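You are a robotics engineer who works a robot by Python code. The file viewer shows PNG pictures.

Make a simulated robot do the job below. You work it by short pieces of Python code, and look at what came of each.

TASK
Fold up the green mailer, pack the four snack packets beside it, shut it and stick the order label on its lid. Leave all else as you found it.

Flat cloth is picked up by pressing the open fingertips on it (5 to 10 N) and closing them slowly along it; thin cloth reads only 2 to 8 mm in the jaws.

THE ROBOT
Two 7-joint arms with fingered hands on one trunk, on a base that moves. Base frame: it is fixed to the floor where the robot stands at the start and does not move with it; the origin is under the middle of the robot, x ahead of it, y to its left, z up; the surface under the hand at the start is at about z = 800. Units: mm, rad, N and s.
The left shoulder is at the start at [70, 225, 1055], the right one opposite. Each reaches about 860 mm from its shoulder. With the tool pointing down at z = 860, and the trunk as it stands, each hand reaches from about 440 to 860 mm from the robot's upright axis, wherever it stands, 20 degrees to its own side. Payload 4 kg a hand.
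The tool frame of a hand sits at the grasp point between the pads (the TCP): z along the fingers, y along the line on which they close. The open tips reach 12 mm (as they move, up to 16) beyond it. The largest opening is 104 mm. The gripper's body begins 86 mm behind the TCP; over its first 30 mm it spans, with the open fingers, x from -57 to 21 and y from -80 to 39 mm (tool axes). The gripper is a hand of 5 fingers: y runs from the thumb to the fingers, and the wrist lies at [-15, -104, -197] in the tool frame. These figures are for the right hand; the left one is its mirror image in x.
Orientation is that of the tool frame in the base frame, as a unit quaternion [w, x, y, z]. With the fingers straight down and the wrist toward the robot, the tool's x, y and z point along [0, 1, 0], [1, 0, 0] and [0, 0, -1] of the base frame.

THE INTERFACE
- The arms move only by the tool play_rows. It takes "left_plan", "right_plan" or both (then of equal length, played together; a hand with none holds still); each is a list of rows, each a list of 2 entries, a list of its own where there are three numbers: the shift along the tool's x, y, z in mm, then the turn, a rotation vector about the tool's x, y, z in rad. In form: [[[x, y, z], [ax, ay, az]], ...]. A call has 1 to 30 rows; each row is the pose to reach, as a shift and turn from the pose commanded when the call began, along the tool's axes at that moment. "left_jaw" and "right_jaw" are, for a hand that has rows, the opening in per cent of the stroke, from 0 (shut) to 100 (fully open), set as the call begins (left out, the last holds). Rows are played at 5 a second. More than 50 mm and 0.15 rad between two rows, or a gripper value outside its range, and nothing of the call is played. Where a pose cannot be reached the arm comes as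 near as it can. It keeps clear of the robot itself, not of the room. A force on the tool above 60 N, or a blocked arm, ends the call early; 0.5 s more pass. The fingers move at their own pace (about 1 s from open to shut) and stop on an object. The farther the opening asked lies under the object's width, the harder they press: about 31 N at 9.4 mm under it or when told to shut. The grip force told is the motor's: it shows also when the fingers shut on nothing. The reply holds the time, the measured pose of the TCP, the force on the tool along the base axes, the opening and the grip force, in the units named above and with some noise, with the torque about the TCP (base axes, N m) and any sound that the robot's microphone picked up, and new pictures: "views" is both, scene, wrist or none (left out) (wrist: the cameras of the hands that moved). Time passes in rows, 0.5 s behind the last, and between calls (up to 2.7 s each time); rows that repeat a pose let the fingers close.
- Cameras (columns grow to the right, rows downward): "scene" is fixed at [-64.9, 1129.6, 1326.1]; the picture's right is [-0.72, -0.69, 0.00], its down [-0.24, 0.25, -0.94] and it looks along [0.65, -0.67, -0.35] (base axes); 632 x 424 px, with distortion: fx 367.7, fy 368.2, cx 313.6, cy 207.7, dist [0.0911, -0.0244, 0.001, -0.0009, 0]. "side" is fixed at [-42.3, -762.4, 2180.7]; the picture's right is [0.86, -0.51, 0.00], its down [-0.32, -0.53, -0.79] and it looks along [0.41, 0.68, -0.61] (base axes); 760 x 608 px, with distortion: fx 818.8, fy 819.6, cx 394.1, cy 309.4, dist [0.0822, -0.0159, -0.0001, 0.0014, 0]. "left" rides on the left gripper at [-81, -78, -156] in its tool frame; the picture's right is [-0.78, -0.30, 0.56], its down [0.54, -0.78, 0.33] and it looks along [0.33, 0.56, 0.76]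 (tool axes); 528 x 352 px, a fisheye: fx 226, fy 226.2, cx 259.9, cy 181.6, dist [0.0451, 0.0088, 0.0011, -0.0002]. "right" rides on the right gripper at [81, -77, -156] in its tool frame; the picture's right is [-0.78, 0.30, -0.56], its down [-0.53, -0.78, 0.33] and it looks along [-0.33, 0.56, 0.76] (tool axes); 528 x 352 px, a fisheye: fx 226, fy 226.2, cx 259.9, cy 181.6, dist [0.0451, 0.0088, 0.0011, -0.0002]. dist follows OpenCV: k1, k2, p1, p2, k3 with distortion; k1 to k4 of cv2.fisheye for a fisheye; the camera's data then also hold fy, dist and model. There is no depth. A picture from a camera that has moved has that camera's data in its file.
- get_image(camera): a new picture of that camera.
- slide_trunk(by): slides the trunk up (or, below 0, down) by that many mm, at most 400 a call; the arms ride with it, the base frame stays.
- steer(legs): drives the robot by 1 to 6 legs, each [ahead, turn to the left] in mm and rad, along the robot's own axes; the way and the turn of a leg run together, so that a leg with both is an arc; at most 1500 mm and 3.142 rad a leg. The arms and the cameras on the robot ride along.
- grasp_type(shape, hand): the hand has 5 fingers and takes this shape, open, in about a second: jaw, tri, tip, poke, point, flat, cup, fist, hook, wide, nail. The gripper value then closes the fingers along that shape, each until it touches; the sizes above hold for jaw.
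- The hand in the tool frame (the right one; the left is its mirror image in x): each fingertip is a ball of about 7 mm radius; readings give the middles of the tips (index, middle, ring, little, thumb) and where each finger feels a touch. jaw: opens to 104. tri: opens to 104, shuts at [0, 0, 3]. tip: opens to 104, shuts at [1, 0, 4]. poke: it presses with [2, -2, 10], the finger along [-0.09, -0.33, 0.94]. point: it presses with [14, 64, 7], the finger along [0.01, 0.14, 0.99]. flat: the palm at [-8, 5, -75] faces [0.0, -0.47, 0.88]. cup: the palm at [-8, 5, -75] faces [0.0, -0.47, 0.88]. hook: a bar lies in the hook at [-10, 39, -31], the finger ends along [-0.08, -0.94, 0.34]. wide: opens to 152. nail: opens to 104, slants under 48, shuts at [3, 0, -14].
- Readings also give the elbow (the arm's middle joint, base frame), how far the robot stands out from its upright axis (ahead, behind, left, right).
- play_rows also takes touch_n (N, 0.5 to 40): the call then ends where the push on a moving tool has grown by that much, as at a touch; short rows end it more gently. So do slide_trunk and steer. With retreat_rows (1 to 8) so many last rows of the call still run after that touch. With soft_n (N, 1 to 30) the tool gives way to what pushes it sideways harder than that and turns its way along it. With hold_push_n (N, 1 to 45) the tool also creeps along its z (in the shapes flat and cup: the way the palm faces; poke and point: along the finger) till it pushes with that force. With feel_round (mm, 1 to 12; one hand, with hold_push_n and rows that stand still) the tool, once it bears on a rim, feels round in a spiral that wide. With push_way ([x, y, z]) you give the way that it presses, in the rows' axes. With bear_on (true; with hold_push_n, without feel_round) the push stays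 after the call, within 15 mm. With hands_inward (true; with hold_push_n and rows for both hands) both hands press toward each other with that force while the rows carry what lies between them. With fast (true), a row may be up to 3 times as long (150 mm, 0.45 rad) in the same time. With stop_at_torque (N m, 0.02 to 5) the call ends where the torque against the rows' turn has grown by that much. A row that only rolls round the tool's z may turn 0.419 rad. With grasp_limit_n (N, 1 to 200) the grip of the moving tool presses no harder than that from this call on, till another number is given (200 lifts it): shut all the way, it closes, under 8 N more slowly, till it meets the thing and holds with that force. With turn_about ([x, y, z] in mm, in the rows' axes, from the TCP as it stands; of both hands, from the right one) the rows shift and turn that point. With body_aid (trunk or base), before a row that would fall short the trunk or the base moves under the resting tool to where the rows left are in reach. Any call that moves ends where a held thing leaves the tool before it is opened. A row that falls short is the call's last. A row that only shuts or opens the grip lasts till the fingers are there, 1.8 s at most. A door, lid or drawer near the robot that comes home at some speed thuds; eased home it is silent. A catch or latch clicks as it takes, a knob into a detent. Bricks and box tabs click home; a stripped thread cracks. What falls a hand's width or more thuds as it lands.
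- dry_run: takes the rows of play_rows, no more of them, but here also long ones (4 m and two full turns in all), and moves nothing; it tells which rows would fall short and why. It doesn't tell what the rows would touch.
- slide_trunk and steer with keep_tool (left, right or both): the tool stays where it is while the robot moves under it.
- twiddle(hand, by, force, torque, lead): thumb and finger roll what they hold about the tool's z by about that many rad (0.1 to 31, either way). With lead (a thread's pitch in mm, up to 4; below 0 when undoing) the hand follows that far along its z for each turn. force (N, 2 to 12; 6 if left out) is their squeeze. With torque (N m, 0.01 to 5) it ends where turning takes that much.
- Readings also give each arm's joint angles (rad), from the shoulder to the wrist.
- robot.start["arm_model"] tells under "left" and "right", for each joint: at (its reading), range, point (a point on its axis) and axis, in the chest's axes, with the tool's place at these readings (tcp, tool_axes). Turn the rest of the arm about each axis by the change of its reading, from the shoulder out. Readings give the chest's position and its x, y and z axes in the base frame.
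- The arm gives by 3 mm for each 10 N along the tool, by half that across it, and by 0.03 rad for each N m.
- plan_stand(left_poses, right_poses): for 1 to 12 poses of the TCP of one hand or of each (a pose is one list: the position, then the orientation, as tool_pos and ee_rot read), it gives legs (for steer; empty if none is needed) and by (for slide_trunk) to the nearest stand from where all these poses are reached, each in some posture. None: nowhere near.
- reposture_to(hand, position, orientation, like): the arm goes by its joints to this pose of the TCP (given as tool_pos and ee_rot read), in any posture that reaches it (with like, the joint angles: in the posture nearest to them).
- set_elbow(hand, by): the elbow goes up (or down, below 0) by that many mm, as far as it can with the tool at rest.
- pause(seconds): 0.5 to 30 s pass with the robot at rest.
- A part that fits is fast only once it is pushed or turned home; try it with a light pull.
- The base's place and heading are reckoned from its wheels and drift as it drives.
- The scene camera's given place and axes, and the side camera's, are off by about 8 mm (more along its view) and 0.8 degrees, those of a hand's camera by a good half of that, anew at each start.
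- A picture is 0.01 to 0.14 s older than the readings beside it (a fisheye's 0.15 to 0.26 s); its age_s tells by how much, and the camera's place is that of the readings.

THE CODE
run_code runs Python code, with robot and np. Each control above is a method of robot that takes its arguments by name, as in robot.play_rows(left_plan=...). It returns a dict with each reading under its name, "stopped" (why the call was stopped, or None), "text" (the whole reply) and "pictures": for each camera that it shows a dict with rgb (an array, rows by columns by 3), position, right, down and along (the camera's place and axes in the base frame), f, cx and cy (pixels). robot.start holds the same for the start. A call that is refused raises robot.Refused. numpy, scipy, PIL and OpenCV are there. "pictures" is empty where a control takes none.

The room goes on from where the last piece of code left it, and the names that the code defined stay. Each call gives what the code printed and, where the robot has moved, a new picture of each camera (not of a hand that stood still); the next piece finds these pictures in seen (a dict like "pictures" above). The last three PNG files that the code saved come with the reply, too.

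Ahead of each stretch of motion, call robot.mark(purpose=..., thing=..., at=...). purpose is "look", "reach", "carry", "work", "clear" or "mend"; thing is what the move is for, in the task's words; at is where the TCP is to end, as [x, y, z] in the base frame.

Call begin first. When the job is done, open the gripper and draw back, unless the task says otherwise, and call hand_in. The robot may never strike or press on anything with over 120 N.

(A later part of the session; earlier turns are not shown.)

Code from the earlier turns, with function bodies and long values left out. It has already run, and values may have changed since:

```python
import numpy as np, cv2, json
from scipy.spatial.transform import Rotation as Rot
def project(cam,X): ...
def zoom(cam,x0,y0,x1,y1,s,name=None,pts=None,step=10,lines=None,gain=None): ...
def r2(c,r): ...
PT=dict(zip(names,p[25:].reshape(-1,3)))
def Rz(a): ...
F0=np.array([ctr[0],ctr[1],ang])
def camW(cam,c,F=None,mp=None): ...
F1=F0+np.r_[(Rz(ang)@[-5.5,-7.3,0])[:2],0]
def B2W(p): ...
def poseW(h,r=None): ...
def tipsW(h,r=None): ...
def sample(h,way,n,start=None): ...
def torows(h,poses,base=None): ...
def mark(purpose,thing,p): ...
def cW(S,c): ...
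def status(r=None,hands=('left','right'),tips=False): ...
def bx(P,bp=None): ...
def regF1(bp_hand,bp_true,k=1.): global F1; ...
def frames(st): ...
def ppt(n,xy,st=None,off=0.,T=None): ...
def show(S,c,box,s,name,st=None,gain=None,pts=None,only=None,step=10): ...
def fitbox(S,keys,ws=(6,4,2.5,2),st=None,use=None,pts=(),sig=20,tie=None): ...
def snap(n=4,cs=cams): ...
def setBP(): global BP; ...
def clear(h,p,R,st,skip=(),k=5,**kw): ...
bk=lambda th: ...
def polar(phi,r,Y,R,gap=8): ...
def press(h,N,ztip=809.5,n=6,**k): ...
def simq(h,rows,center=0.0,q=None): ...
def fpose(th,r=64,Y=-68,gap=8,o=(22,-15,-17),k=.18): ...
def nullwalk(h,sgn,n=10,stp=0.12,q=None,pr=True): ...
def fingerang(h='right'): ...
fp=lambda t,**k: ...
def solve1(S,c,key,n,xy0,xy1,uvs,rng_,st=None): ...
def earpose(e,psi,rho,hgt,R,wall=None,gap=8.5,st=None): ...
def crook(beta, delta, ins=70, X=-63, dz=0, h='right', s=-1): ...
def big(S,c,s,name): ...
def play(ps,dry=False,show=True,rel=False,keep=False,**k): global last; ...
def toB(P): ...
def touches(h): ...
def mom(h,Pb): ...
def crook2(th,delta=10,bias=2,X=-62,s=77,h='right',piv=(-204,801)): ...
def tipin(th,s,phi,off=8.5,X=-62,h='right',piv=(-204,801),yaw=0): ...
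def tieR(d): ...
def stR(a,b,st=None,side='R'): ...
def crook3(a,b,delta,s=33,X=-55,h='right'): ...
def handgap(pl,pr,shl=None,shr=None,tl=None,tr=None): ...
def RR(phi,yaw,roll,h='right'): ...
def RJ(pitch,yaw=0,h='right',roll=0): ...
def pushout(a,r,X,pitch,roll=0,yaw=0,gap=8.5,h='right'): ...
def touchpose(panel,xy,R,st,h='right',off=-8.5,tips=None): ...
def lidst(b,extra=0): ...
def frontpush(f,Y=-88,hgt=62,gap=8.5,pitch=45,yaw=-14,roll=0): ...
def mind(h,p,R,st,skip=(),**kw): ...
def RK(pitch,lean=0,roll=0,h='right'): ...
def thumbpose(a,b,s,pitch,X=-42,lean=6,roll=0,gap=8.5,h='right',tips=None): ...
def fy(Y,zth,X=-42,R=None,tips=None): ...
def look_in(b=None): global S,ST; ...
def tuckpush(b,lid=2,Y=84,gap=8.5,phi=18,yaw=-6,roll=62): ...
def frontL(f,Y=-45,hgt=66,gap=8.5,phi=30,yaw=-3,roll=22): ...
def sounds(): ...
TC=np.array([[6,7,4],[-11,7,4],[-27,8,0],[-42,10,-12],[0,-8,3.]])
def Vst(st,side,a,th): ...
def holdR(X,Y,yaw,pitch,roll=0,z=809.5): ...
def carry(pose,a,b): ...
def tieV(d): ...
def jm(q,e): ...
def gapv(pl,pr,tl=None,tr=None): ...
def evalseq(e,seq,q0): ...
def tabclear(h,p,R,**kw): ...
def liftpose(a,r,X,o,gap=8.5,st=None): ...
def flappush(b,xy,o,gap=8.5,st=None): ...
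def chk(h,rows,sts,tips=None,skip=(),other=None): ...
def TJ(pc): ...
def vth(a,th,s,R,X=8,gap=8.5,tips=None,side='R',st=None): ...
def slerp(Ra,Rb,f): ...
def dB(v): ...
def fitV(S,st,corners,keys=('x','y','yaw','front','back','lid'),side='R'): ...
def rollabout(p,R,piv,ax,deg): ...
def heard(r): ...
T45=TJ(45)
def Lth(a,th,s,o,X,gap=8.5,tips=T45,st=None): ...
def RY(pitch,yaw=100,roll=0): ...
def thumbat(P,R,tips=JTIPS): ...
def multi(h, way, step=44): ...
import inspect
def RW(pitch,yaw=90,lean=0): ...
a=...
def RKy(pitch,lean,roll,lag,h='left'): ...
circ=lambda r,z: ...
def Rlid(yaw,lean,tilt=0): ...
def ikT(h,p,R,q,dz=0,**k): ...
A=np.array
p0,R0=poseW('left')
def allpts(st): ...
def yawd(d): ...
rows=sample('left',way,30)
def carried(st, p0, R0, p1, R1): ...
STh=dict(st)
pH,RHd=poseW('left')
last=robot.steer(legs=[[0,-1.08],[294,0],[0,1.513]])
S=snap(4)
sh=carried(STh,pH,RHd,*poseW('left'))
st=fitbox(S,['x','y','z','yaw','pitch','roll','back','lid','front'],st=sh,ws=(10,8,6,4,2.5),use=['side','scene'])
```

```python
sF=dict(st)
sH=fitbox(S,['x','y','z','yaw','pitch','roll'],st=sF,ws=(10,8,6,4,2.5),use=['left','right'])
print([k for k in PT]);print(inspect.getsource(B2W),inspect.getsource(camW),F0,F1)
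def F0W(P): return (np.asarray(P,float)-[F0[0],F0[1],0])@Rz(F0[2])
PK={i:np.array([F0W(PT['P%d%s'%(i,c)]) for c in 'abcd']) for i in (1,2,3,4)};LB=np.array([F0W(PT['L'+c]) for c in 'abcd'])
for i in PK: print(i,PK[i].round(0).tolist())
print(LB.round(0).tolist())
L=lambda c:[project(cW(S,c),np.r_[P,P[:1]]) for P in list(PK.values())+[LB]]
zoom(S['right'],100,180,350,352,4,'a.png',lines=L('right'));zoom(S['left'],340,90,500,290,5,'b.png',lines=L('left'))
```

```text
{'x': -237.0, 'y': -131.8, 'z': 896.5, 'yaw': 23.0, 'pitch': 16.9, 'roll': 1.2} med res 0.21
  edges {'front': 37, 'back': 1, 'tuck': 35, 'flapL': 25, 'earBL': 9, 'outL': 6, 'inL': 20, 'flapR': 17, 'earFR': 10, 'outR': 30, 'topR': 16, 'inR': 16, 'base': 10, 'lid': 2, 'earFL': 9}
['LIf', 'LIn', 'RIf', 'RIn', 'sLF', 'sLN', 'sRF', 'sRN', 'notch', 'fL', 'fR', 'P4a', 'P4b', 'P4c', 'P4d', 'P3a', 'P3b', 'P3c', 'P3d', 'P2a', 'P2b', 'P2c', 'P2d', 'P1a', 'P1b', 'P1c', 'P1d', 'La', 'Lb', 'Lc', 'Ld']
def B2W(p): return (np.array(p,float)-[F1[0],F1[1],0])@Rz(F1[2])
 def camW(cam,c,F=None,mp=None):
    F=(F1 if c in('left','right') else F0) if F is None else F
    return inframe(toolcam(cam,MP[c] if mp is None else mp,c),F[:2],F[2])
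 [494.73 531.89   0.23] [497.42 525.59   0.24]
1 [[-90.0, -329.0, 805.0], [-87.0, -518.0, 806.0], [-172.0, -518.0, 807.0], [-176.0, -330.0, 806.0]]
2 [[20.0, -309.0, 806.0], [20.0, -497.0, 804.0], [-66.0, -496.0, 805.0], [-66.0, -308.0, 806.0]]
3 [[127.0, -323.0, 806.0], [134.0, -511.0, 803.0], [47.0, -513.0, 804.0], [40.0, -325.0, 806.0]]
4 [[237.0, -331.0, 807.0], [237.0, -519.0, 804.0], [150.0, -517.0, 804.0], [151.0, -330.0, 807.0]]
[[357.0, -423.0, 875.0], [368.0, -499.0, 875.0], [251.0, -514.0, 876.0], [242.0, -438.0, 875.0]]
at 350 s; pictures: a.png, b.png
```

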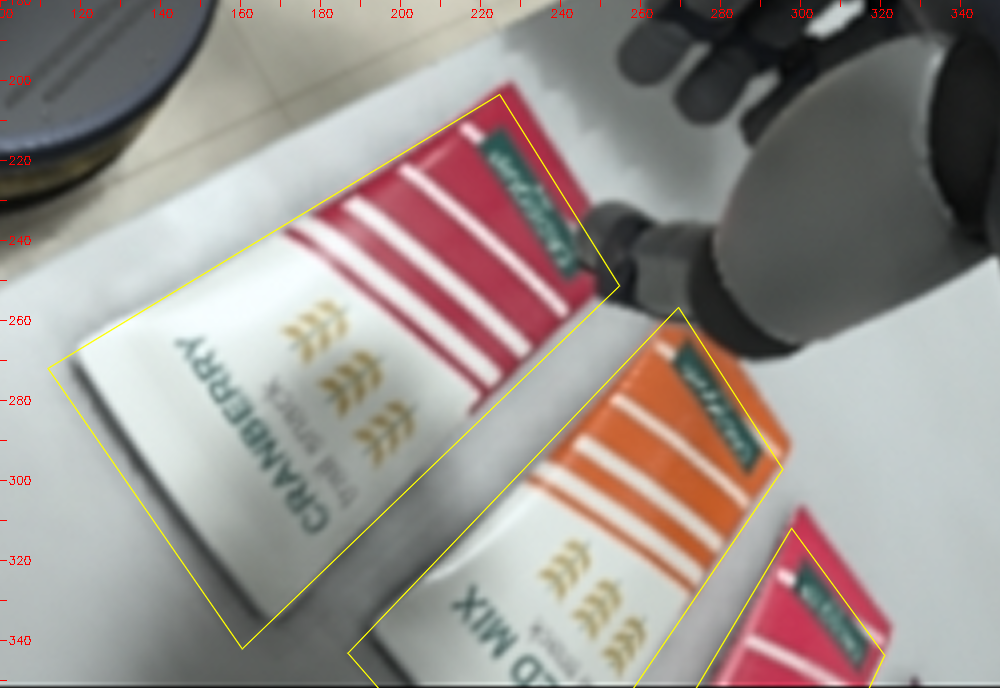

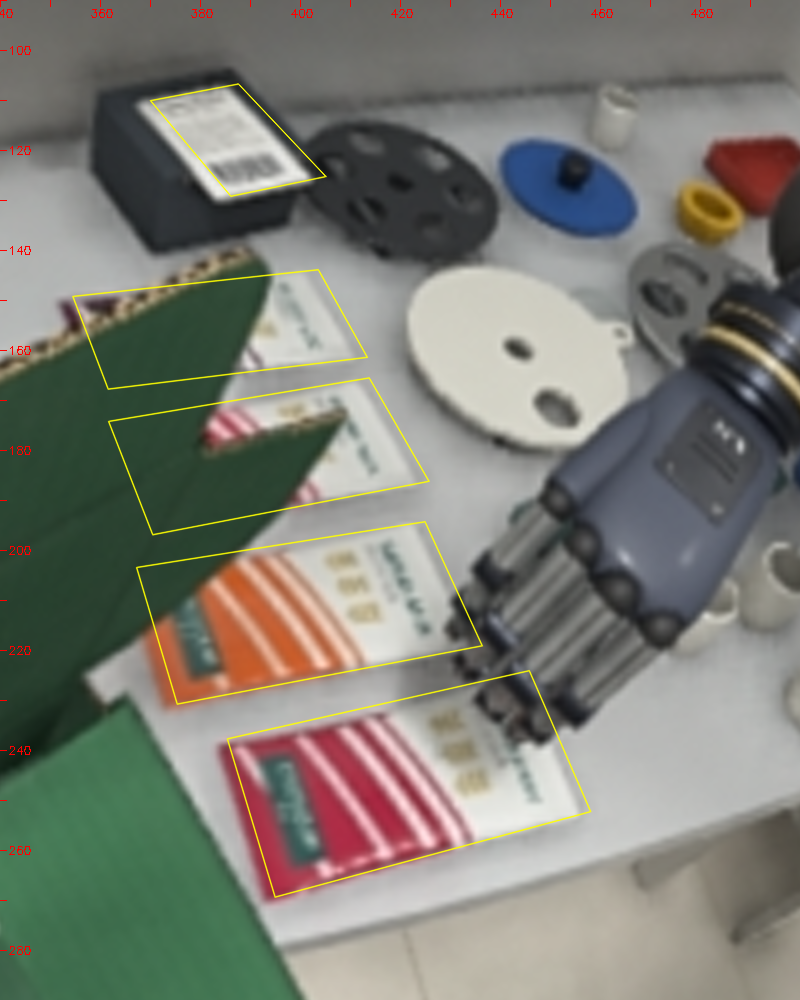

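```python
regF1(A([sH['x'],sH['y'],np.radians(sH['yaw'])]),A([sF['x'],sF['y'],np.radians(sF['yaw'])]))
print('axis',B2W([*last['robot x, y, heading'][:2],0]).round(0),np.degrees(last['robot x, y, heading'][2]-F1[2]))
sN={**sF,'z':sF['z']+1.5};pH,RHd=poseW('left')
STt={**sN,'x':-90.,'y':-15.,'z':801.3,'yaw':26.,'pitch':0,'roll':0}
def handfor(s):
    Rb0,t0=frames(sN)['base'];Rb1,t1=frames(s)['base'];M=Rb1@Rb0.T;return t1+M@(pH-t0),M@RHd
def tipped(pitch,dz=0,roll=0):
    s={**STt,'pitch':pitch,'roll':roll};e=ppt('base',(-77.5,0),STt)-ppt('base',(-77.5,0),s)+[0,0,dz]
    return {**s,'x':s['x']+e[0],'y':s['y']+e[1],'z':s['z']+e[2]}
wayL=[handfor(tipped(15,35,1)),handfor(tipped(13,6,1)),handfor(tipped(9,0,.5)),handfor(tipped(4,-.5)),handfor(tipped(0,-1))]
ST=dict(STt);setBP()
RV=RK(67,21,3);(pV,_),_=vth(89,109,35,RV,X=2,tips=T45,st=ST);print('V pose',toB(pV).round(1))
pr,Rr_=poseW('right');print(toB(pr).round(0))
hov=(pV+dB([-8,-12,50]),RV)
wayR=[(bx([-215,-330,940]),RW(0,55,0)),(bx([-170,-290,948]),RW(-5,5,0)),(bx([-90,-215,945]),RW(-6,-50,10)),hov]
rR=multi('right',wayR,step=47);n=len(rR)
rL=sample('left',wayL,n)
qL=simq('left',rL);qR=simq('right',rR)
for i in range(n):
    s=carried(sN,pH,RHd,*rL[i]);c=mind('right',*rR[i],s,tips=T45)
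    print(i,rL[i][0].round(0),'jmL %.2f'%jm(*qL[i][:2]),'zmin %.0f'%ppt('base',(-77.5,-120),s)[2],'| R',toB(rR[i][0]).round(0),'jm %.2f j6 %.2f'%(jm(*qR[i][:2]),qR[i][0][5]),'%s %.0f'%(c[1],c[0]),'hands %.0f'%gapv(rL[i],rR[i],tl=TC,tr=T45))
print(qR[-1][0].round(2))
```

```text
axis [-608. -259.    0.] 20.95341797461605
V pose [   7.9 -114.   877. ]
[-232. -347.  928.]
0 [-203.  -77. 1185.] jmL 0.36 zmin 869 | R [-231. -346.  930.] jm 0.45 j6 -1.28 f3/flapR 117 hands 351
1 [-195.  -69. 1185.] jmL 0.38 zmin 869 | R [-229. -344.  932.] jm 0.50 j6 -1.21 f3/flapR 122 hands 353
2 [-185.  -59. 1185.] jmL 0.39 zmin 869 | R [-227. -341.  934.] jm 0.46 j6 -1.14 f3/flapR 127 hands 355
3 [-176.  -50. 1184.] jmL 0.41 zmin 868 | R [-223. -338.  936.] jm 0.40 j6 -1.09 f3/flapR 133 hands 356
4 [-166.  -41. 1183.] jmL 0.43 zmin 868 | R [-219. -334.  938.] jm 0.35 j6 -1.06 f3/flapR 139 hands 355
5 [-156.  -32. 1182.] jmL 0.44 zmin 867 | R [-214. -329.  940.] jm 0.31 j6 -1.05 f0/topR 141 hands 353
6 [-146.  -22. 1181.] jmL 0.46 zmin 866 | R [-209. -325.  942.] jm 0.27 j6 -1.06 f0/topR 142 hands 353
7 [-137.  -13. 1179.] jmL 0.48 zmin 865 | R [-203. -319.  944.] jm 0.24 j6 -1.09 f0/topR 143 hands 352
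8 [-127.   -4. 1177.] jmL 0.50 zmin 863 | R [-196. -313.  945.] jm 0.21 j6 -1.14 f0/topR 144 hands 351
9 [-117.    4. 1175.] jmL 0.51 zmin 861 | R [-188. -306.  947.] jm 0.19 j6 -1.20 f0/outR 146 hands 351
10 [-107.   13. 1171.] jmL 0.53 zmin 858 | R [-180. -299.  948.] jm 0.17 j6 -1.28 f0/outR 147 hands 338
11 [ -98.   22. 1168.] jmL 0.55 zmin 855 | R [-171. -291.  948.] jm 0.15 j6 -1.36 f0/outR 147 hands 322
12 [ -88.   29. 1163.] jmL 0.57 zmin 850 | R [-162. -283.  948.] jm 0.14 j6 -1.47 tip0/outR 147 hands 307
13 [ -78.   37. 1157.] jmL 0.59 zmin 845 | R [-153. -274.  948.] jm 0.13 j6 -1.58 tip0/outR 145 hands 291
14 [ -69.   43. 1149.] jmL 0.61 zmin 838 | R [-143. -265.  947.] jm 0.14 j6 -1.70 tip0/outR 141 hands 274
15 [ -62.   47. 1139.] jmL 0.63 zmin 829 | R [-131. -254.  947.] jm 0.17 j6 -1.81 thtip/front 132 hands 253
16 [ -59.   48. 1126.] jmL 0.64 zmin 818 | R [-119. -243.  947.] jm 0.09 j6 -1.91 thtip/topR 116 hands 229
17 [ -56.   50. 1113.] jmL 0.66 zmin 807 | R [-106. -230.  946.] jm 0.01 j6 -1.99 thtip/topR 101 hands 207
18 [ -48.   54. 1103.] jmL 0.66 zmin 801 | R [ -92. -216.  945.] jm -0.02 j6 -2.01 thtip/inR 86 hands 192
19 [ -39.   61. 1096.] jmL 0.67 zmin 800 | R [ -76. -202.  944.] jm -0.01 j6 -2.01 thtip/inR 71 hands 184
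20 [ -29.   67. 1088.] jmL 0.67 zmin 800 | R [ -59. -185.  941.] jm 0.00 j6 -2.00 thtip/inR 57 hands 180
21 [ -20.   73. 1081.] jmL 0.66 zmin 801 | R [ -42. -168.  937.] jm 0.03 j6 -1.98 thtip/inR 45 hands 178
22 [ -10.   78. 1074.] jmL 0.65 zmin 801 | R [ -23. -149.  932.] jm 0.06 j6 -1.95 thtip/inR 40 hands 176
23 [  -3.   81. 1068.] jmL 0.65 zmin 800 | R [  -8. -134.  929.] jm 0.08 j6 -1.93 tip1/inR 41 hands 174
24 [   1.   83. 1065.] jmL 0.64 zmin 800 | R [  -0. -126.  927.] jm 0.09 j6 -1.91 tip1/inR 33 hands 173
[ 1.3   0.45 -1.19  1.78  0.89 -1.91  2.58]
at 350 s; pictures: none, as the robot has not moved
```

```python
wayR=[(bx([-200,-325,935]),RW(0,55,2)),(bx([-150,-280,940]),RW(-3,5,8)),(bx([-75,-205,940]),RW(-13,-50,21)),hov]
rR=multi('right',wayR,step=46);n=len(rR)
n2=13;a=handfor(tipped(14,16,1))
r1=sample('left',[wayL[0],a],n-n2);r2=sample('left',wayL[1:],n2,start=a);rL=r1+r2
qL=simq('left',rL);qR=simq('right',rR)
print(n,'jmR',[round(jm(q,e),2) for q,e,_ in qR],'j6max',max(q[5] for q,e,_ in qR).round(2))
print('clear',min(mind('right',*rR[i],carried(sN,pH,RHd,*rL[i]),tips=T45)[0] for i in range(n)).round(0),'steps',[int(np.linalg.norm(a[0]-b[0])) for a,b in zip(rL,rL[1:])])
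mark('mend','green mailer back on the table',rL[-1][0])
play({'left':rL,'right':rR},rel=True,show=2,right_jaw=45);print(heard(last))
S=snap(4)
ST=fitbox(S,['x','y','yaw','back','lid','front','outR','inR','earFL','earBL'],st=ST,ws=(8,6,4,2.5),tie=tieV);setBP()
show(S,'side',(170,290,400,500),5,'a.png',st=ST);show(S,'scene',(270,130,450,380),4,'b.png',st=ST)
```

```text
Traceback (most recent call last):
  File "code221", line 2, in <module>
    rR=multi('right',wayR,step=46);n=len(rR)
  File "code193", line 13, in multi
    W=[poseW(h)]+list(way);P=np.array([w[0] for w in W]);Rs=Rot.from_matrix([w[1] for w in W])
       ~~~~~^^^
  File "code13", line 8, in poseW
    return B2W(r[h+'_tool_pos']),Rz(-F1[2])@qR(r[h+'_ee_rot'])
                                            ~~^^^^^^^^^^^^^^^^
TypeError: 'list' object is not callable
at 350 s; pictures: none, as the robot has not moved
```

```python
def qR(q): return Rot.from_quat([q[1],q[2],q[3],q[0]]).as_matrix()
assert np.abs(poseW('left')[1]-RHd).max()<1e-6
wayR=[(bx([-200,-325,935]),RW(0,55,2)),(bx([-150,-280,940]),RW(-3,5,8)),(bx([-75,-205,940]),RW(-13,-50,21)),hov]
rR=multi('right',wayR,step=46);n=len(rR)
n2=13;a=handfor(tipped(14,16,1))
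r1=sample('left',[wayL[0],a],n-n2);r2=sample('left',wayL[1:],n2,start=a);rL=r1+r2
q_R=simq('right',rR)
print(n,'jmR',[round(jm(q,e),2) for q,e,_ in q_R],'j6max',max(q[5] for q,e,_ in q_R).round(2))
print('clear',min(mind('right',*rR[i],carried(sN,pH,RHd,*rL[i]),tips=T45)[0] for i in range(n)).round(0),'steps',[int(np.linalg.norm(a[0]-b[0])) for a,b in zip(rL,rL[1:])])
assert min(jm(q,e) for q,e,_ in q_R)>0.02
mark('mend','green mailer back on the table',rL[-1][0])
play({'left':rL,'right':rR},rel=True,show=2,right_jaw=45);print(heard(last))
S=snap(4)
ST=fitbox(S,['x','y','yaw','back','lid','front','outR','inR','earFL','earBL'],st=ST,ws=(8,6,4,2.5),tie=tieV);setBP()
show(S,'side',(170,290,400,500),5,'a.png',st=ST);show(S,'scene',(270,130,450,380),4,'b.png',st=ST)
```

```text
26 jmR [0.45, 0.5, 0.47, 0.42, 0.38, 0.33, 0.28, 0.24, 0.2, 0.16, 0.13, 0.1, 0.08, 0.08, 0.08, 0.1, 0.14, 0.18, 0.13, 0.08, 0.04, 0.01, 0.0, 0.0, 0.0, 0.01] j6max -0.99
clear 33.0 steps [16, 19, 19, 19, 19, 19, 19, 19, 19, 19, 14, 7, 4, 6, 8, 8, 8, 8, 8, 8, 8, 8, 8, 6, 3]
Traceback (most recent call last):
  File "code222", line 10, in <module>
    assert min(jm(q,e) for q,e,_ in q_R)>0.02
           ^^^^^^^^^^^^^^^^^^^^^^^^^^^^^^^^^^
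AssertionError
at 350 s; pictures: none, as the robot has not moved
```

```python
q_R=simq('right',rR,center=0.02)
print([round(jm(q,e),2) for q,e,_ in q_R],q_R[-1][0].round(2))
d=robot.dry_run(left_plan=torows('left',rL),right_plan=torows('right',rR));print(d['text'][:400])
```

```text
[0.45, 0.5, 0.47, 0.42, 0.38, 0.33, 0.28, 0.24, 0.2, 0.16, 0.13, 0.1, 0.08, 0.08, 0.08, 0.1, 0.14, 0.18, 0.17, 0.14, 0.13, 0.14, 0.16, 0.19, 0.22, 0.24] [ 1.48  0.49 -1.42  1.78  1.05 -1.77  2.69]
every row is in reach
left fingertips at the last pose, as now bent (base frame): [[478.0, 608.0, 1063.0], [468.0, 619.0, 1056.0], [458.0, 630.0, 1050.0], [446.0, 647.0, 1056.0], [465.0, 606.0, 1063.0]]
right fingertips at the last pose, as now bent (base frame): [[507.0, 391.0, 919.0], [495.0, 381.0, 913.0], [485.0, 368.0, 910.0], [476.0, 351.0, 914.0], [472.0, 411.0, 932.0]]
at 350 s; pictures: scene, side
```

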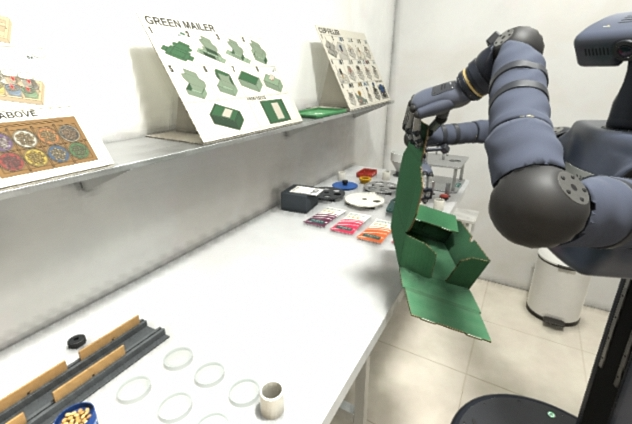

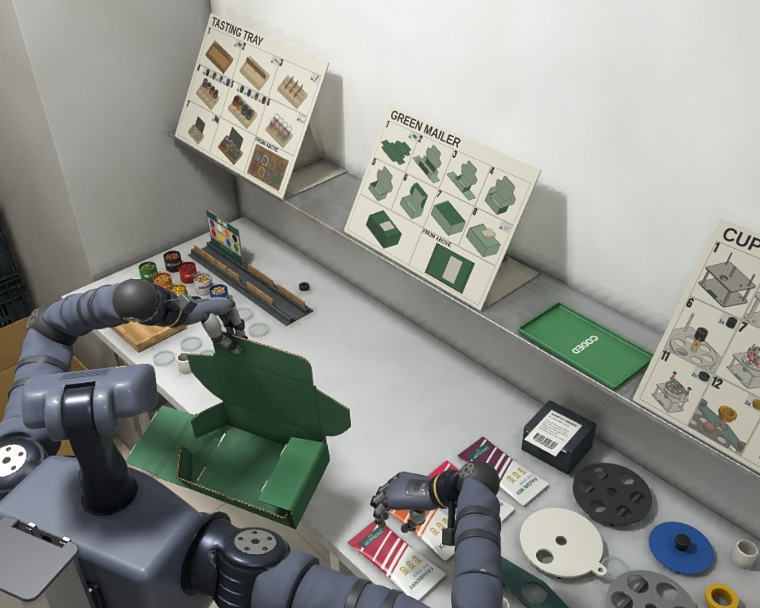

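```python
mark('mend','green mailer back on the table',rL[-1][0])
play({'left':rL,'right':rR},rel=True,show=2,right_jaw=45);print(heard(last))
S=snap(4)
ST=fitbox(S,['x','y','yaw','back','lid','front','outR','inR','earFL','earBL'],st=ST,ws=(8,6,4,2.5),tie=tieV);setBP()
show(S,'side',(170,290,400,500),5,'a.png',st=ST);show(S,'scene',(270,130,450,380),4,'b.png',st=ST)
```

```text
t 355.7 stopped: None {'left_touch': [[-6.1, 1.1, 4.1], [10.7, -1.9, 3.6], [25.5, -3.4, 0.5], [41.1, -6.3, -12.6], [-0.2, -2.7, 3.6]]}
  left jaw p [  -0.2   82.9 1066.9] ypr [ 18.7  -8.  -29.1] F [0.5 0.6 3.6] w 0.0 g 31.4 q [ 1.52  0.46 -0.99  1.15  1.34 -1.37  0.78]
    tips [[6.1, 77.7, 1065.9], [-7.9, 78.5, 1065.5]]
  right jaw p [ -36.3 -128.3  927.7] ypr [-52.5 -20.   23.9] F [ 0.   0.1 -0.2] w 46.7 g 0.1 q [ 1.39  0.47 -1.29  1.78  0.97 -1.86  2.64]
    tips [[-13.0, -146.4, 917.3], [-53.4, -103.8, 936.2]]
[]
{'x': -88.0, 'y': -14.2, 'yaw': 26.3, 'back': 80.2, 'lid': 1.2, 'front': 81.6, 'outR': 85.6, 'inR': 196.2, 'earFL': 56.0, 'earBL': 50.9} med res 0.35
  edges {'base': 35, 'front': 88, 'lid': 17, 'tuck': 59, 'flapL': 65, 'earBL': 19, 'outL': 33, 'inL': 72, 'flapR': 69, 'outR': 28, 'back': 11, 'earFL': 9, 'earFR': 2, 'earBR': 3, 'topR': 35, 'inR': 33}
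at 356 s; pictures: scene, right, left, side, a.png, b.png
```

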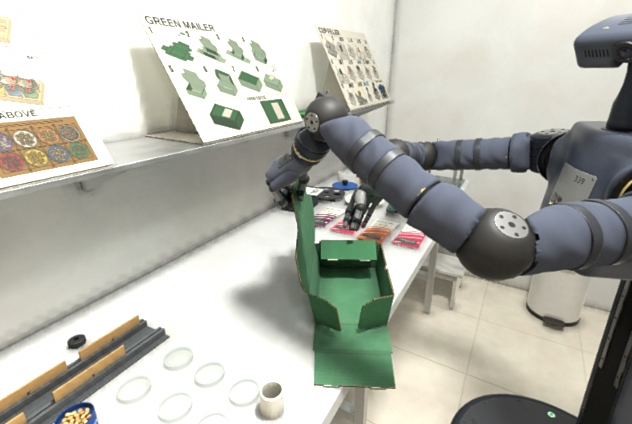

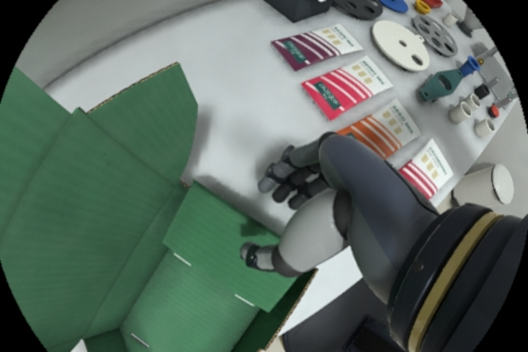

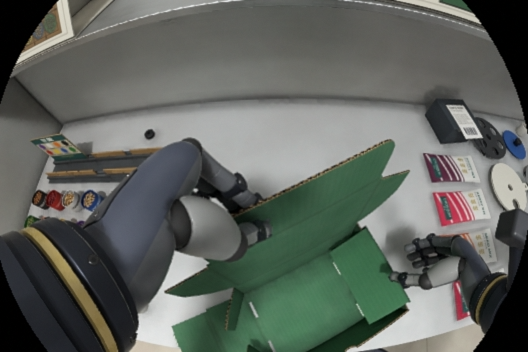

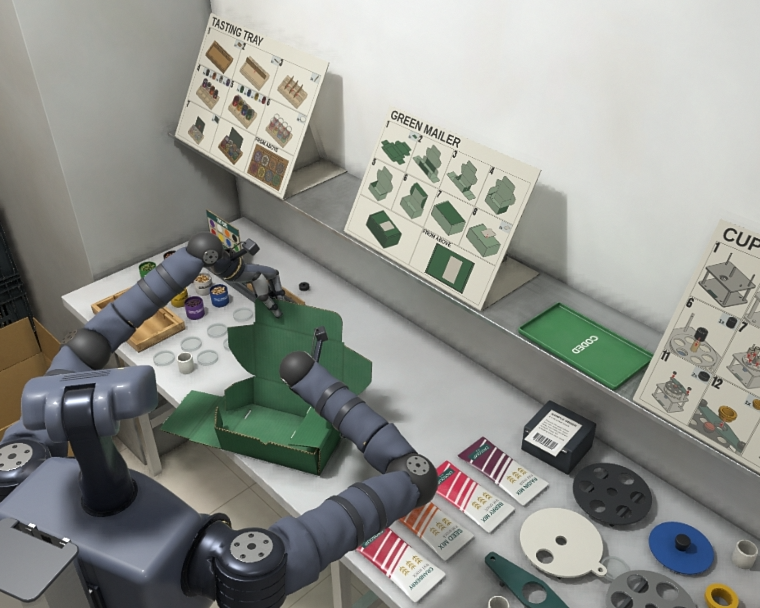

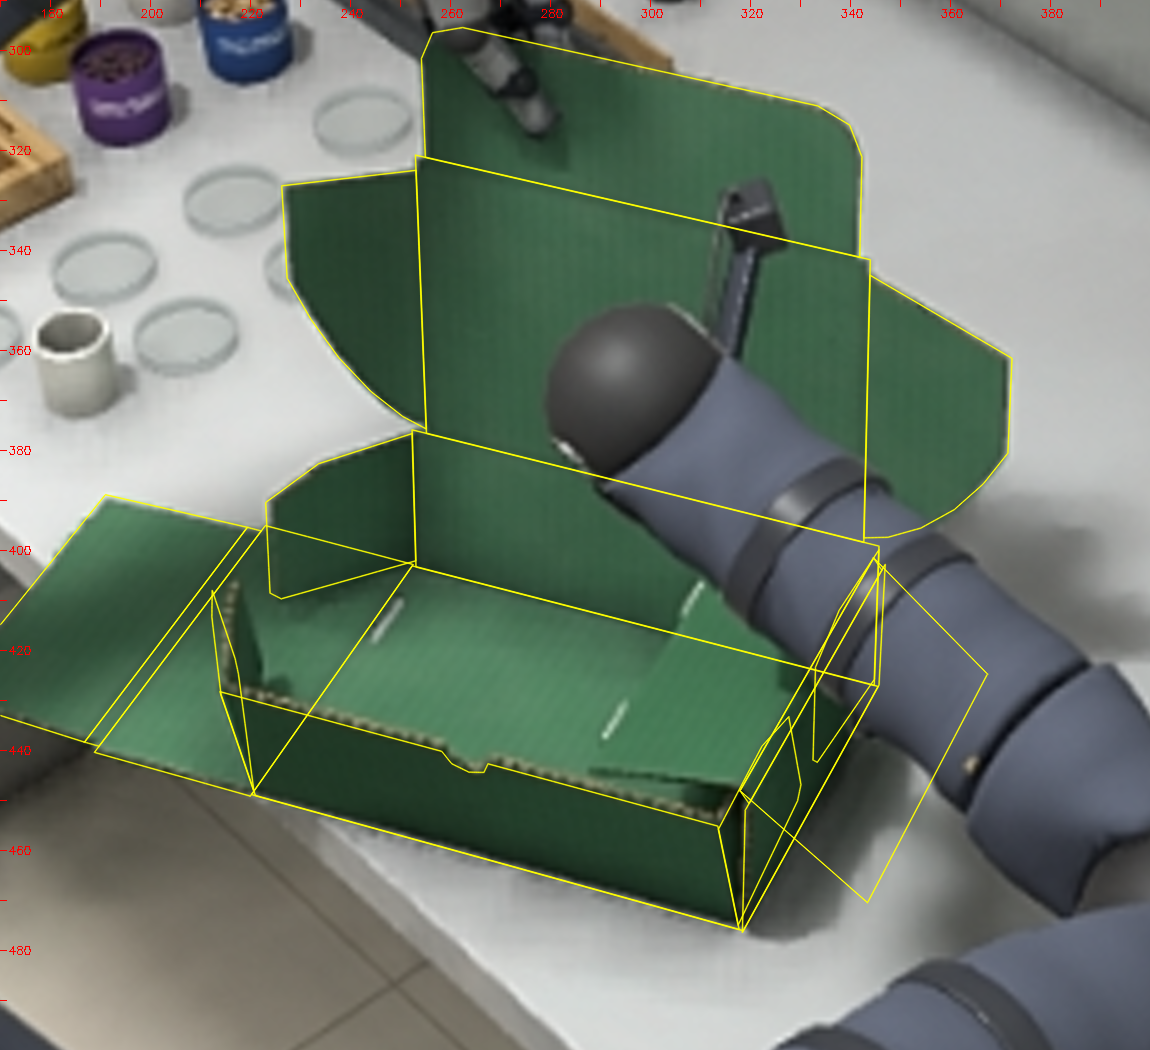

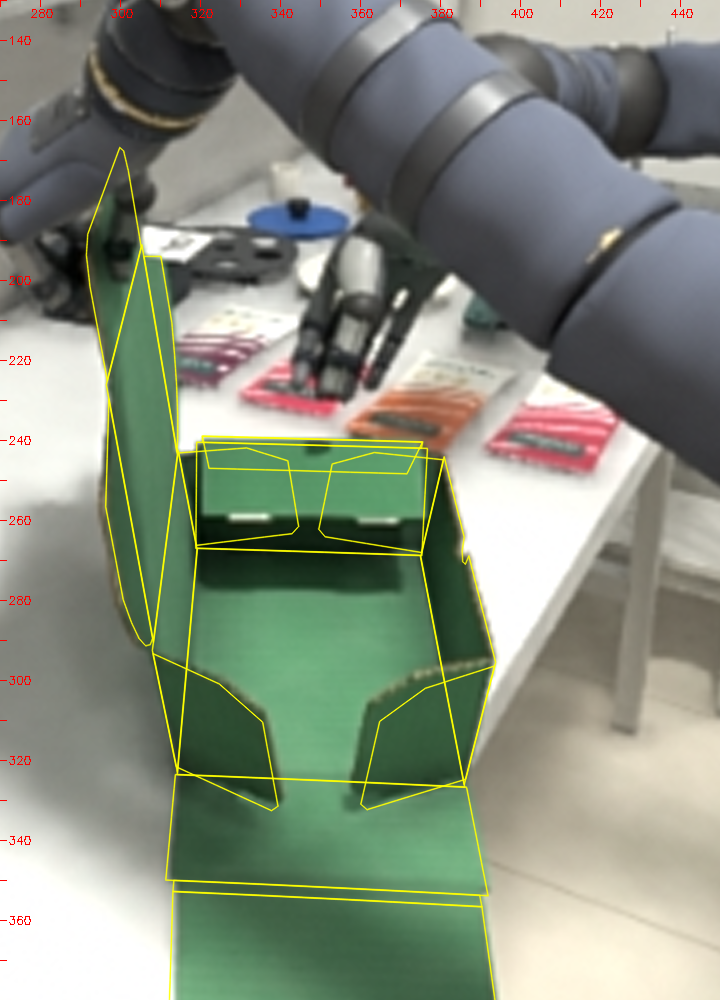

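```python
ST.update(topR=17,inR=95,outR=89,earFL=60,earBL=52)
show(S,'right',(140,160,340,352),5.5,'a.png',st=ST,gain=.8);show(S,'left',(310,210,430,345),8,'b.png',st=ST,gain=.8)
```

```text
at 356 s; pictures: a.png, b.png
```

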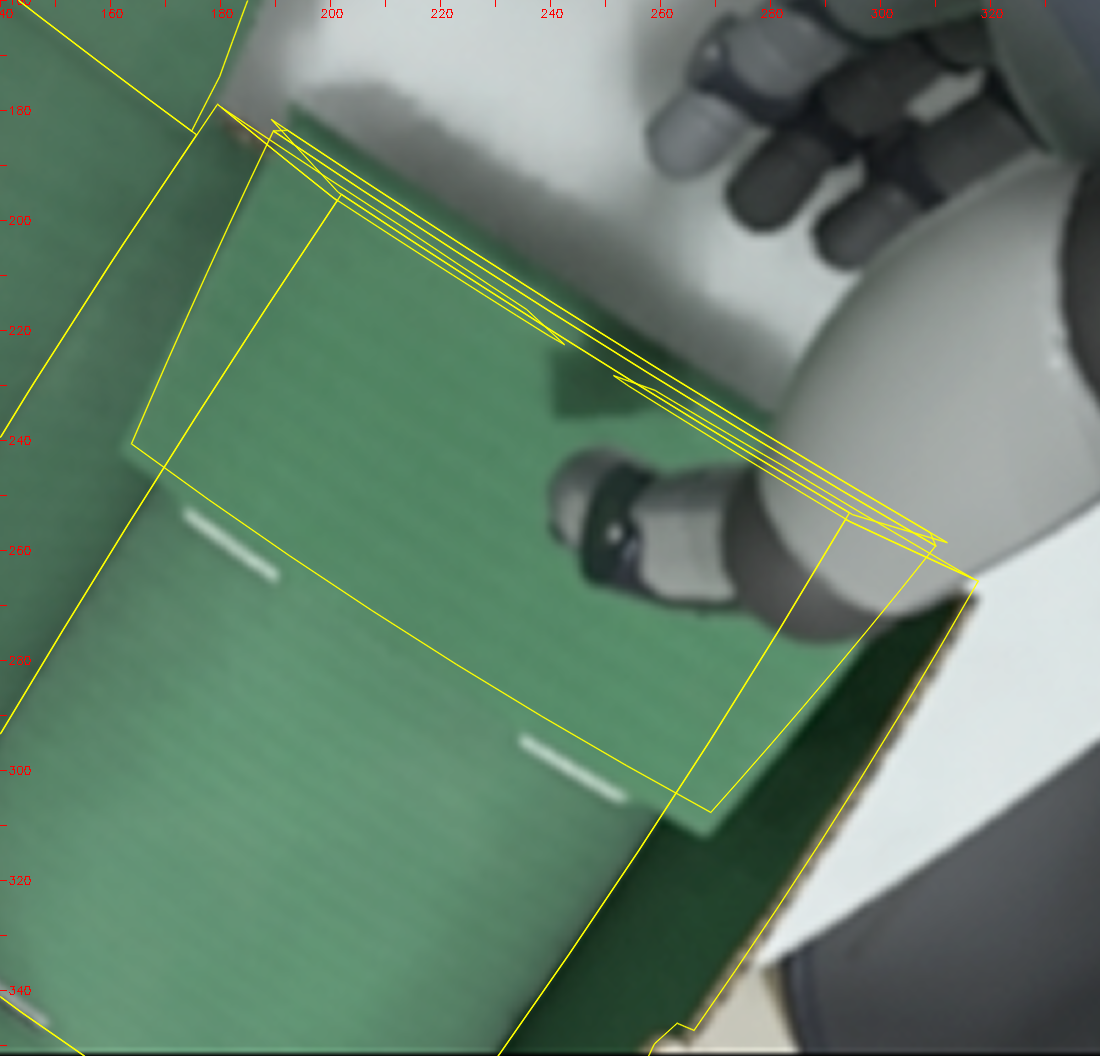

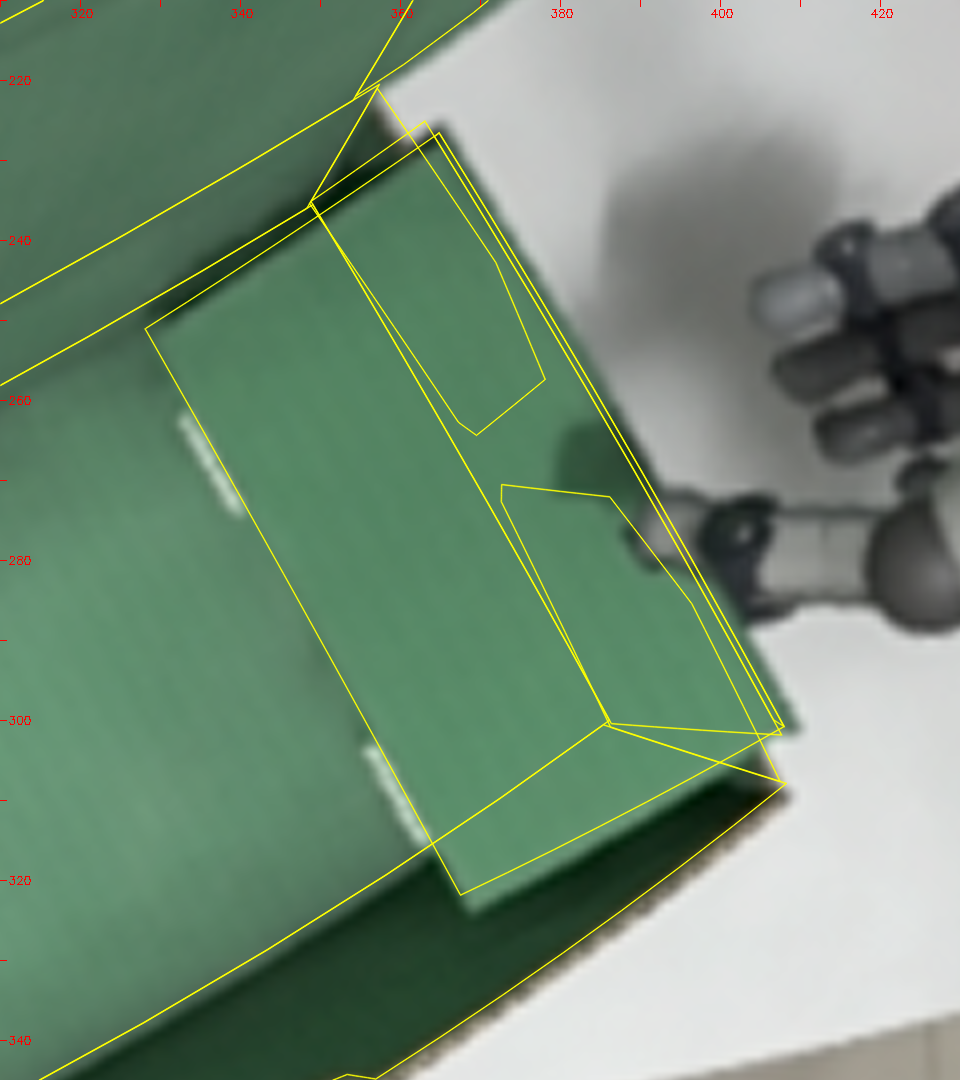

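```python
T38=TJ(38)
def idxpose(P,R,tips,h='right',i=0): return bx(P)-R@(tips[i]*[1 if h=='right' else -1,1,1]),R
V1=idxpose([7,-136,872],RK(67,21,3),T38);V15=idxpose([7,-131,852],RK(72,20,3),T38);V2=idxpose([7,-128.8,836],RK(79,19,3),T38)
for V in (V1,V15,V2): print([toB(V[0]+V[1]@t).round(0).tolist() for t in T38[[0,2,4]]])
rR=sample('right',[V1],3)+sample('right',[V15,V2],6,start=V1)
pl,Rl=poseW('left');hinge=ppt('base',(77.5,0));axY=dB([0,1,0])
rL=[(pl,Rl)]*4+[rollabout(pl-[0,0,1.0],Rl,hinge,axY,-a) for a in (1,2.5,4,5.5,6.5)]
q_R=simq('right',rR,center=.02);print([round(jm(q,e),2) for q,e,_ in q_R],toB(rL[-1][0]).round(0),toB(pl).round(0))
print(clear('right',*V2,{**Vst(ST,'R',90,143),'back':87},tips=T38,k=5),gapv(rL[-1],V2,tl=TC,tr=T38))
mark('mend','right inner wall of the mailer',V2[0])
play({'left':rL,'right':rR},rel=True,show=2,right_jaw=38);print(touches('right'),heard(last))
S=snap(4)
st=fitbox(S,['x','y','yaw','back','lid','front'],st={**Vst(ST,'R',90,143),'back':86},ws=(6,4,2.5))
show(S,'right',(100,140,340,352),4.5,'a.png',st=st,gain=.8);show(S,'scene',(290,200,410,350),7,'b.png',st=st,gain=.8)
```

```text
[[7.0, -136.0, 872.0], [-26.0, -140.0, 863.0], [-11.0, -87.0, 890.0]]
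[[7.0, -131.0, 852.0], [-26.0, -135.0, 843.0], [-9.0, -80.0, 866.0]]
[[7.0, -129.0, 836.0], [-27.0, -132.0, 828.0], [-7.0, -76.0, 844.0]]
[0.19, 0.23, 0.26, 0.26, 0.25, 0.23, 0.21, 0.2, 0.19] [  92.   48. 1069.] [ 122.   48. 1067.]
thtip/inR -0 tip0/outR 0 tip1/outR 1 tip0/earBR 2 tip1/earFR 3 93.99636584818647
t 358.0 stopped: None {'left_touch': [[-6.4, -0.5, 4.1], [10.4, -1.4, 3.8], [27.0, -3.9, -0.2], [40.1, -6.0, -12.9], [-0.1, -3.3, 3.3]], 'right_touch': [None, None, None, None, [-2.1, -25.2, 5.7]]}
  left jaw p [ -25.9   70.2 1068.3] ypr [ 19.   -1.3 -28.4] F [0.5 0.2 3.4] w 0.0 g 31.5 q [ 1.45  0.57 -0.98  1.44  1.25 -1.31  0.91]
    tips [[-20.8, 65.2, 1066.9], [-33.4, 65.8, 1065.9]]
  right jaw p [ -45.2 -106.3  845.6] ypr [-56.9 -10.   19.9] F [-1.7  1.8  5.3] w 41.0 g 0.0 q [ 1.3   0.29 -1.45  1.62  0.81 -1.9   2.7 ]
    tips [[-23.8, -124.3, 839.0], [-60.4, -80.2, 847.7]]
{4: [-5.6, -75.9, 844.0]} []
{'x': -89.3, 'y': -14.7, 'yaw': 26.1, 'back': 82.0, 'lid': 7.0, 'front': 81.9} med res 0.33
  edges {'base': 35, 'front': 76, 'back': 15, 'lid': 20, 'tuck': 37, 'flapL': 64, 'earBL': 20, 'outL': 33, 'inL': 72, 'flapR': 60, 'earBR': 9, 'outR': 20, 'earFL': 9, 'earFR': 1, 'topR': 25, 'inR': 27}
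at 358 s; pictures: scene, right, left, side, a.png, b.png
```

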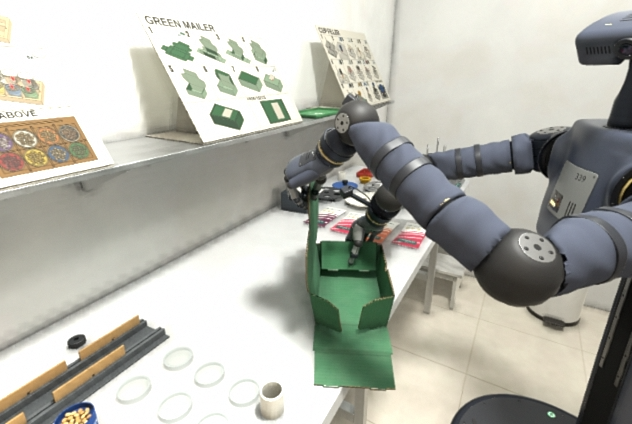

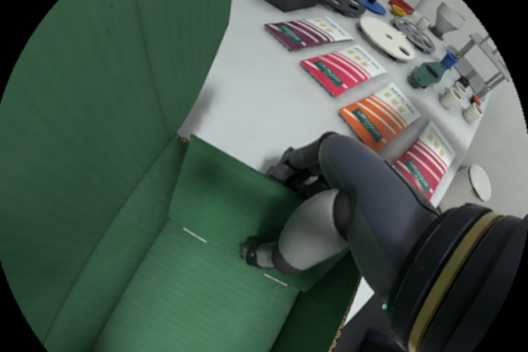

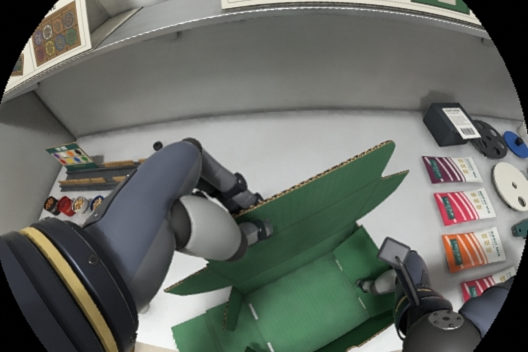

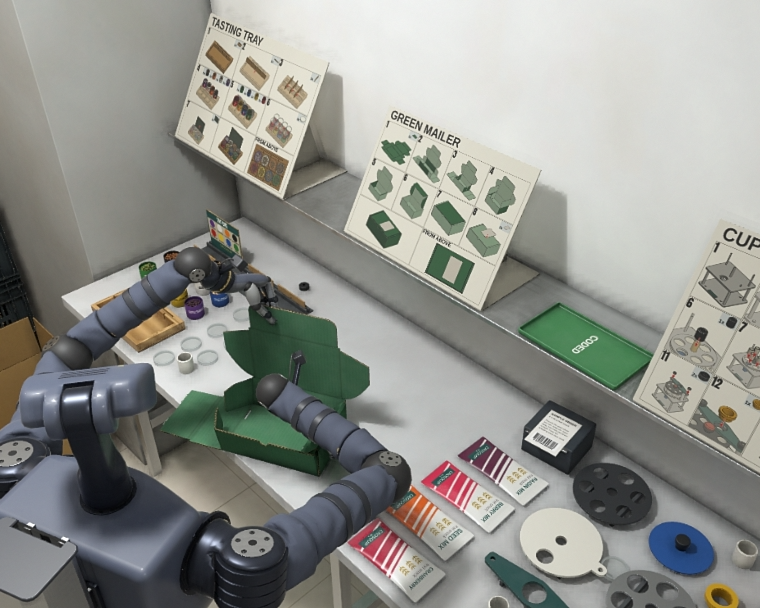

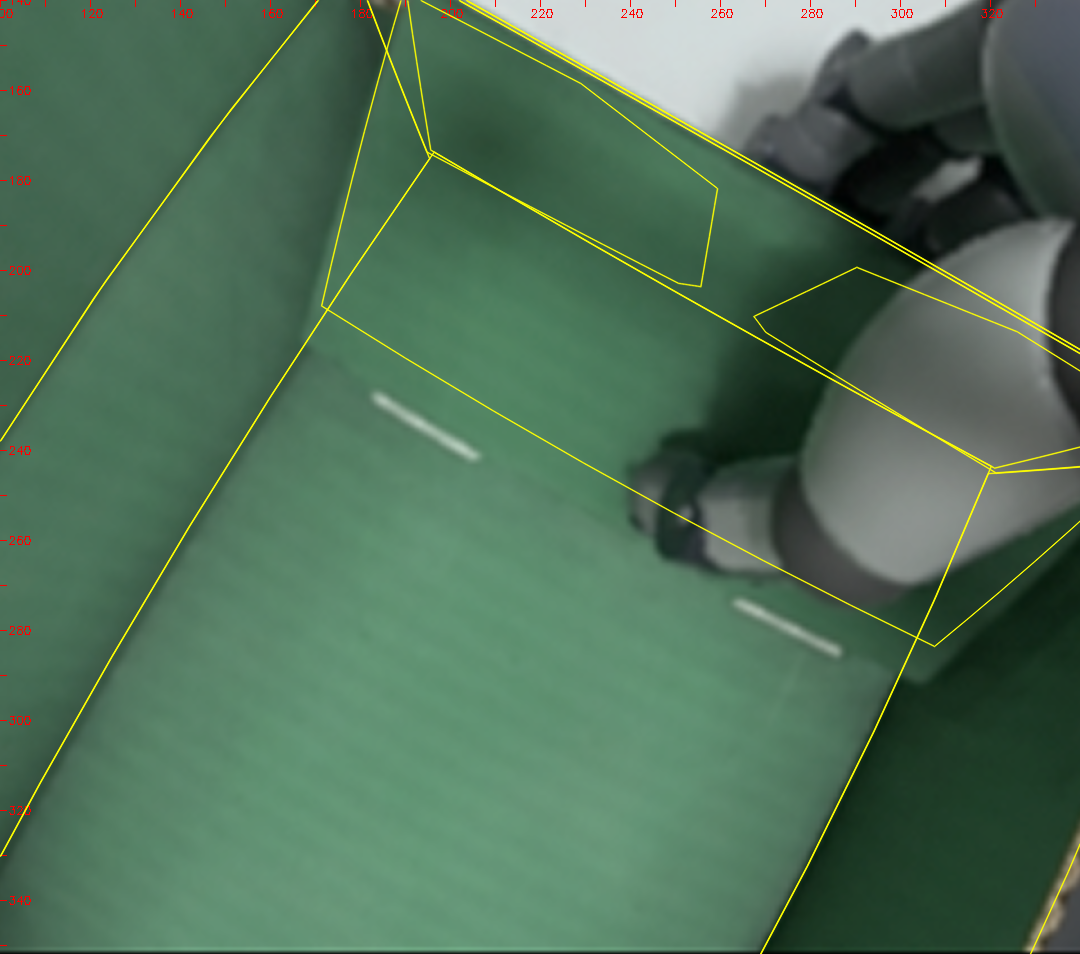

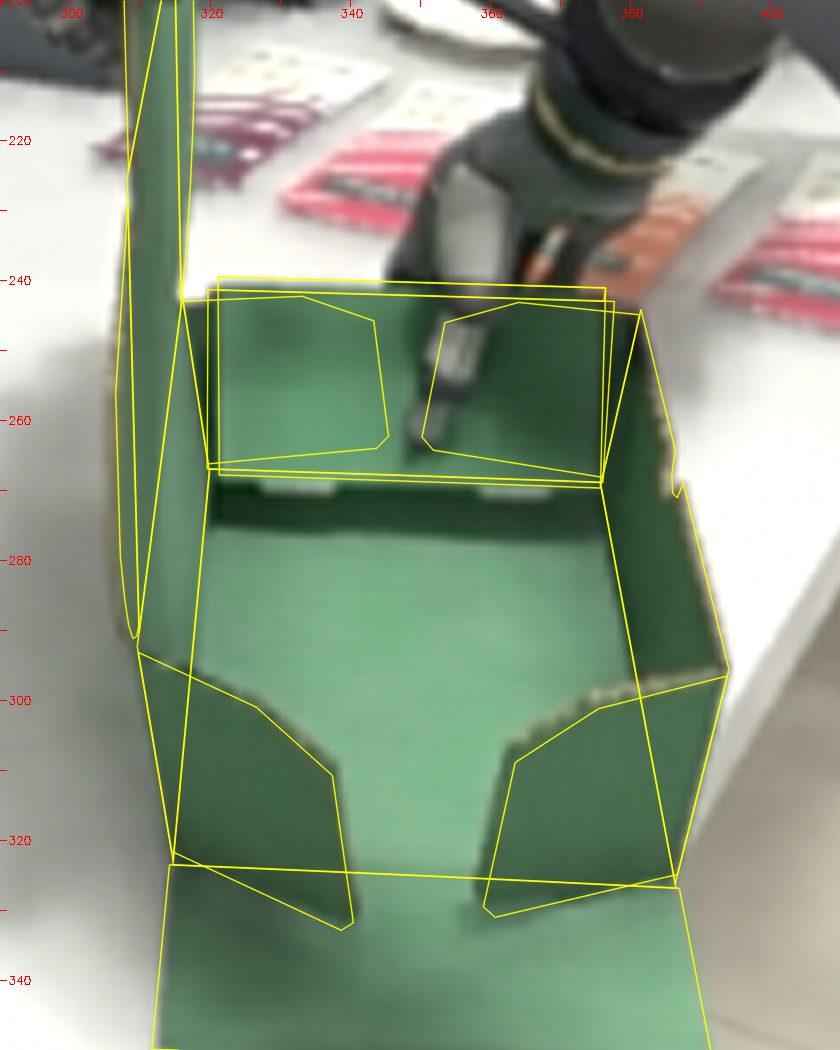

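```python
ST=dict(st);setBP()
print(toB(tipsW('right')).round(1)[[0,1,2,4]].tolist())
V3=idxpose([7,-128.3,837],RK(76,19,3),TJ(20));V4=idxpose([7,-127.3,837],RK(71,19,3),TJ(7))
play({'right':[V3,V3]},rel=True,right_jaw=20,grasp_limit_n=200);print(touches('right'),heard(last))
play({'right':[V4,V4,V4]},rel=True,right_jaw=0);print(touches('right'),heard(last))
S=snap(4)
st=fitbox(S,['x','y','yaw','back','lid','front'],st={**ST,'outR':90,'topR':90,'inR':90},ws=(6,4,2.5))
show(S,'right',(130,110,340,300),5,'a.png',st=None or st,gain=.7,only=['base']);show(S,'scene',(290,200,410,350),7,'b.png',st=st,gain=.7,only=['base'])
```

```text
[[10.6, -127.2, 839.0], [-6.6, -128.1, 833.1], [-24.1, -130.2, 831.4], [-2.9, -71.5, 847.7]]
t 358.9 stopped: None {'left_touch': [[-5.6, 1.2, 4.5], [10.2, -2.3, 4.3], [26.4, -5.8, 0.8], None, [-0.9, -3.0, 3.7]], 'right_touch': [[6.2, 18.3, 4.2], [-10.7, 16.3, 4.1], [-26.9, 17.9, 1.3], None, [1.0, -23.4, 3.9]]}
  right jaw p [ -43.1 -116.7  842.4] ypr [-56.1 -11.8  20.3] F [-1.7  4.9  5.4] w 33.9 g 31.1 q [ 1.28  0.34 -1.44  1.66  0.81 -1.87  2.7 ]
    tips [[-25.5, -131.1, 837.3], [-55.7, -93.7, 846.4]]
{0: [6.2, -128.3, 836.9], 1: [-9.9, -127.3, 831.7], 2: [-25.8, -130.5, 828.4], 4: [-4.3, -88.2, 843.9]} []
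t 360.0 stopped: None {'left_mean force': [2.89, -3.0, 2.21], 'left_touch': [[-6.5, 0.6, 3.7], [9.3, -3.0, 4.7], [25.9, -6.6, -1.1], None, [0.4, -3.2, 3.0]], 'right_mean force': [-3.73, 3.87, 6.07], 'right_touch': [[4.8, 14.3, 3.6], [-11.6, 15.2, 3.8], [-28.0, 13.9, 1.8], None, [0.0, -24.0, 4.7]]}
  right jaw p [ -39.  -123.4  842.1] ypr [-54.7 -16.5  20.7] F [-2.7  5.2  5.8] w 26.2 g 30.5 q [ 1.28  0.41 -1.41  1.69  0.85 -1.79  2.67]
    tips [[-24.8, -133.9, 835.6], [-52.9, -99.4, 847.3]]
{0: [5.2, -131.8, 836.4], 1: [-10.0, -133.5, 830.4], 2: [-26.3, -133.7, 827.0], 4: [-4.9, -95.5, 844.7]} []
{'x': -90.0, 'y': -28.8, 'yaw': 31.3, 'back': 81.9, 'lid': 3.9, 'front': 82.1} med res 0.31
  edges {'base': 39, 'front': 76, 'back': 42, 'lid': 15, 'tuck': 37, 'flapL': 57, 'earBL': 20, 'outL': 34, 'inL': 64, 'flapR': 42, 'earBR': 17, 'outR': 30, 'earFL': 8, 'earFR': 3, 'topR': 25, 'inR': 9}
at 360 s; pictures: scene, right, side, a.png, b.png
```

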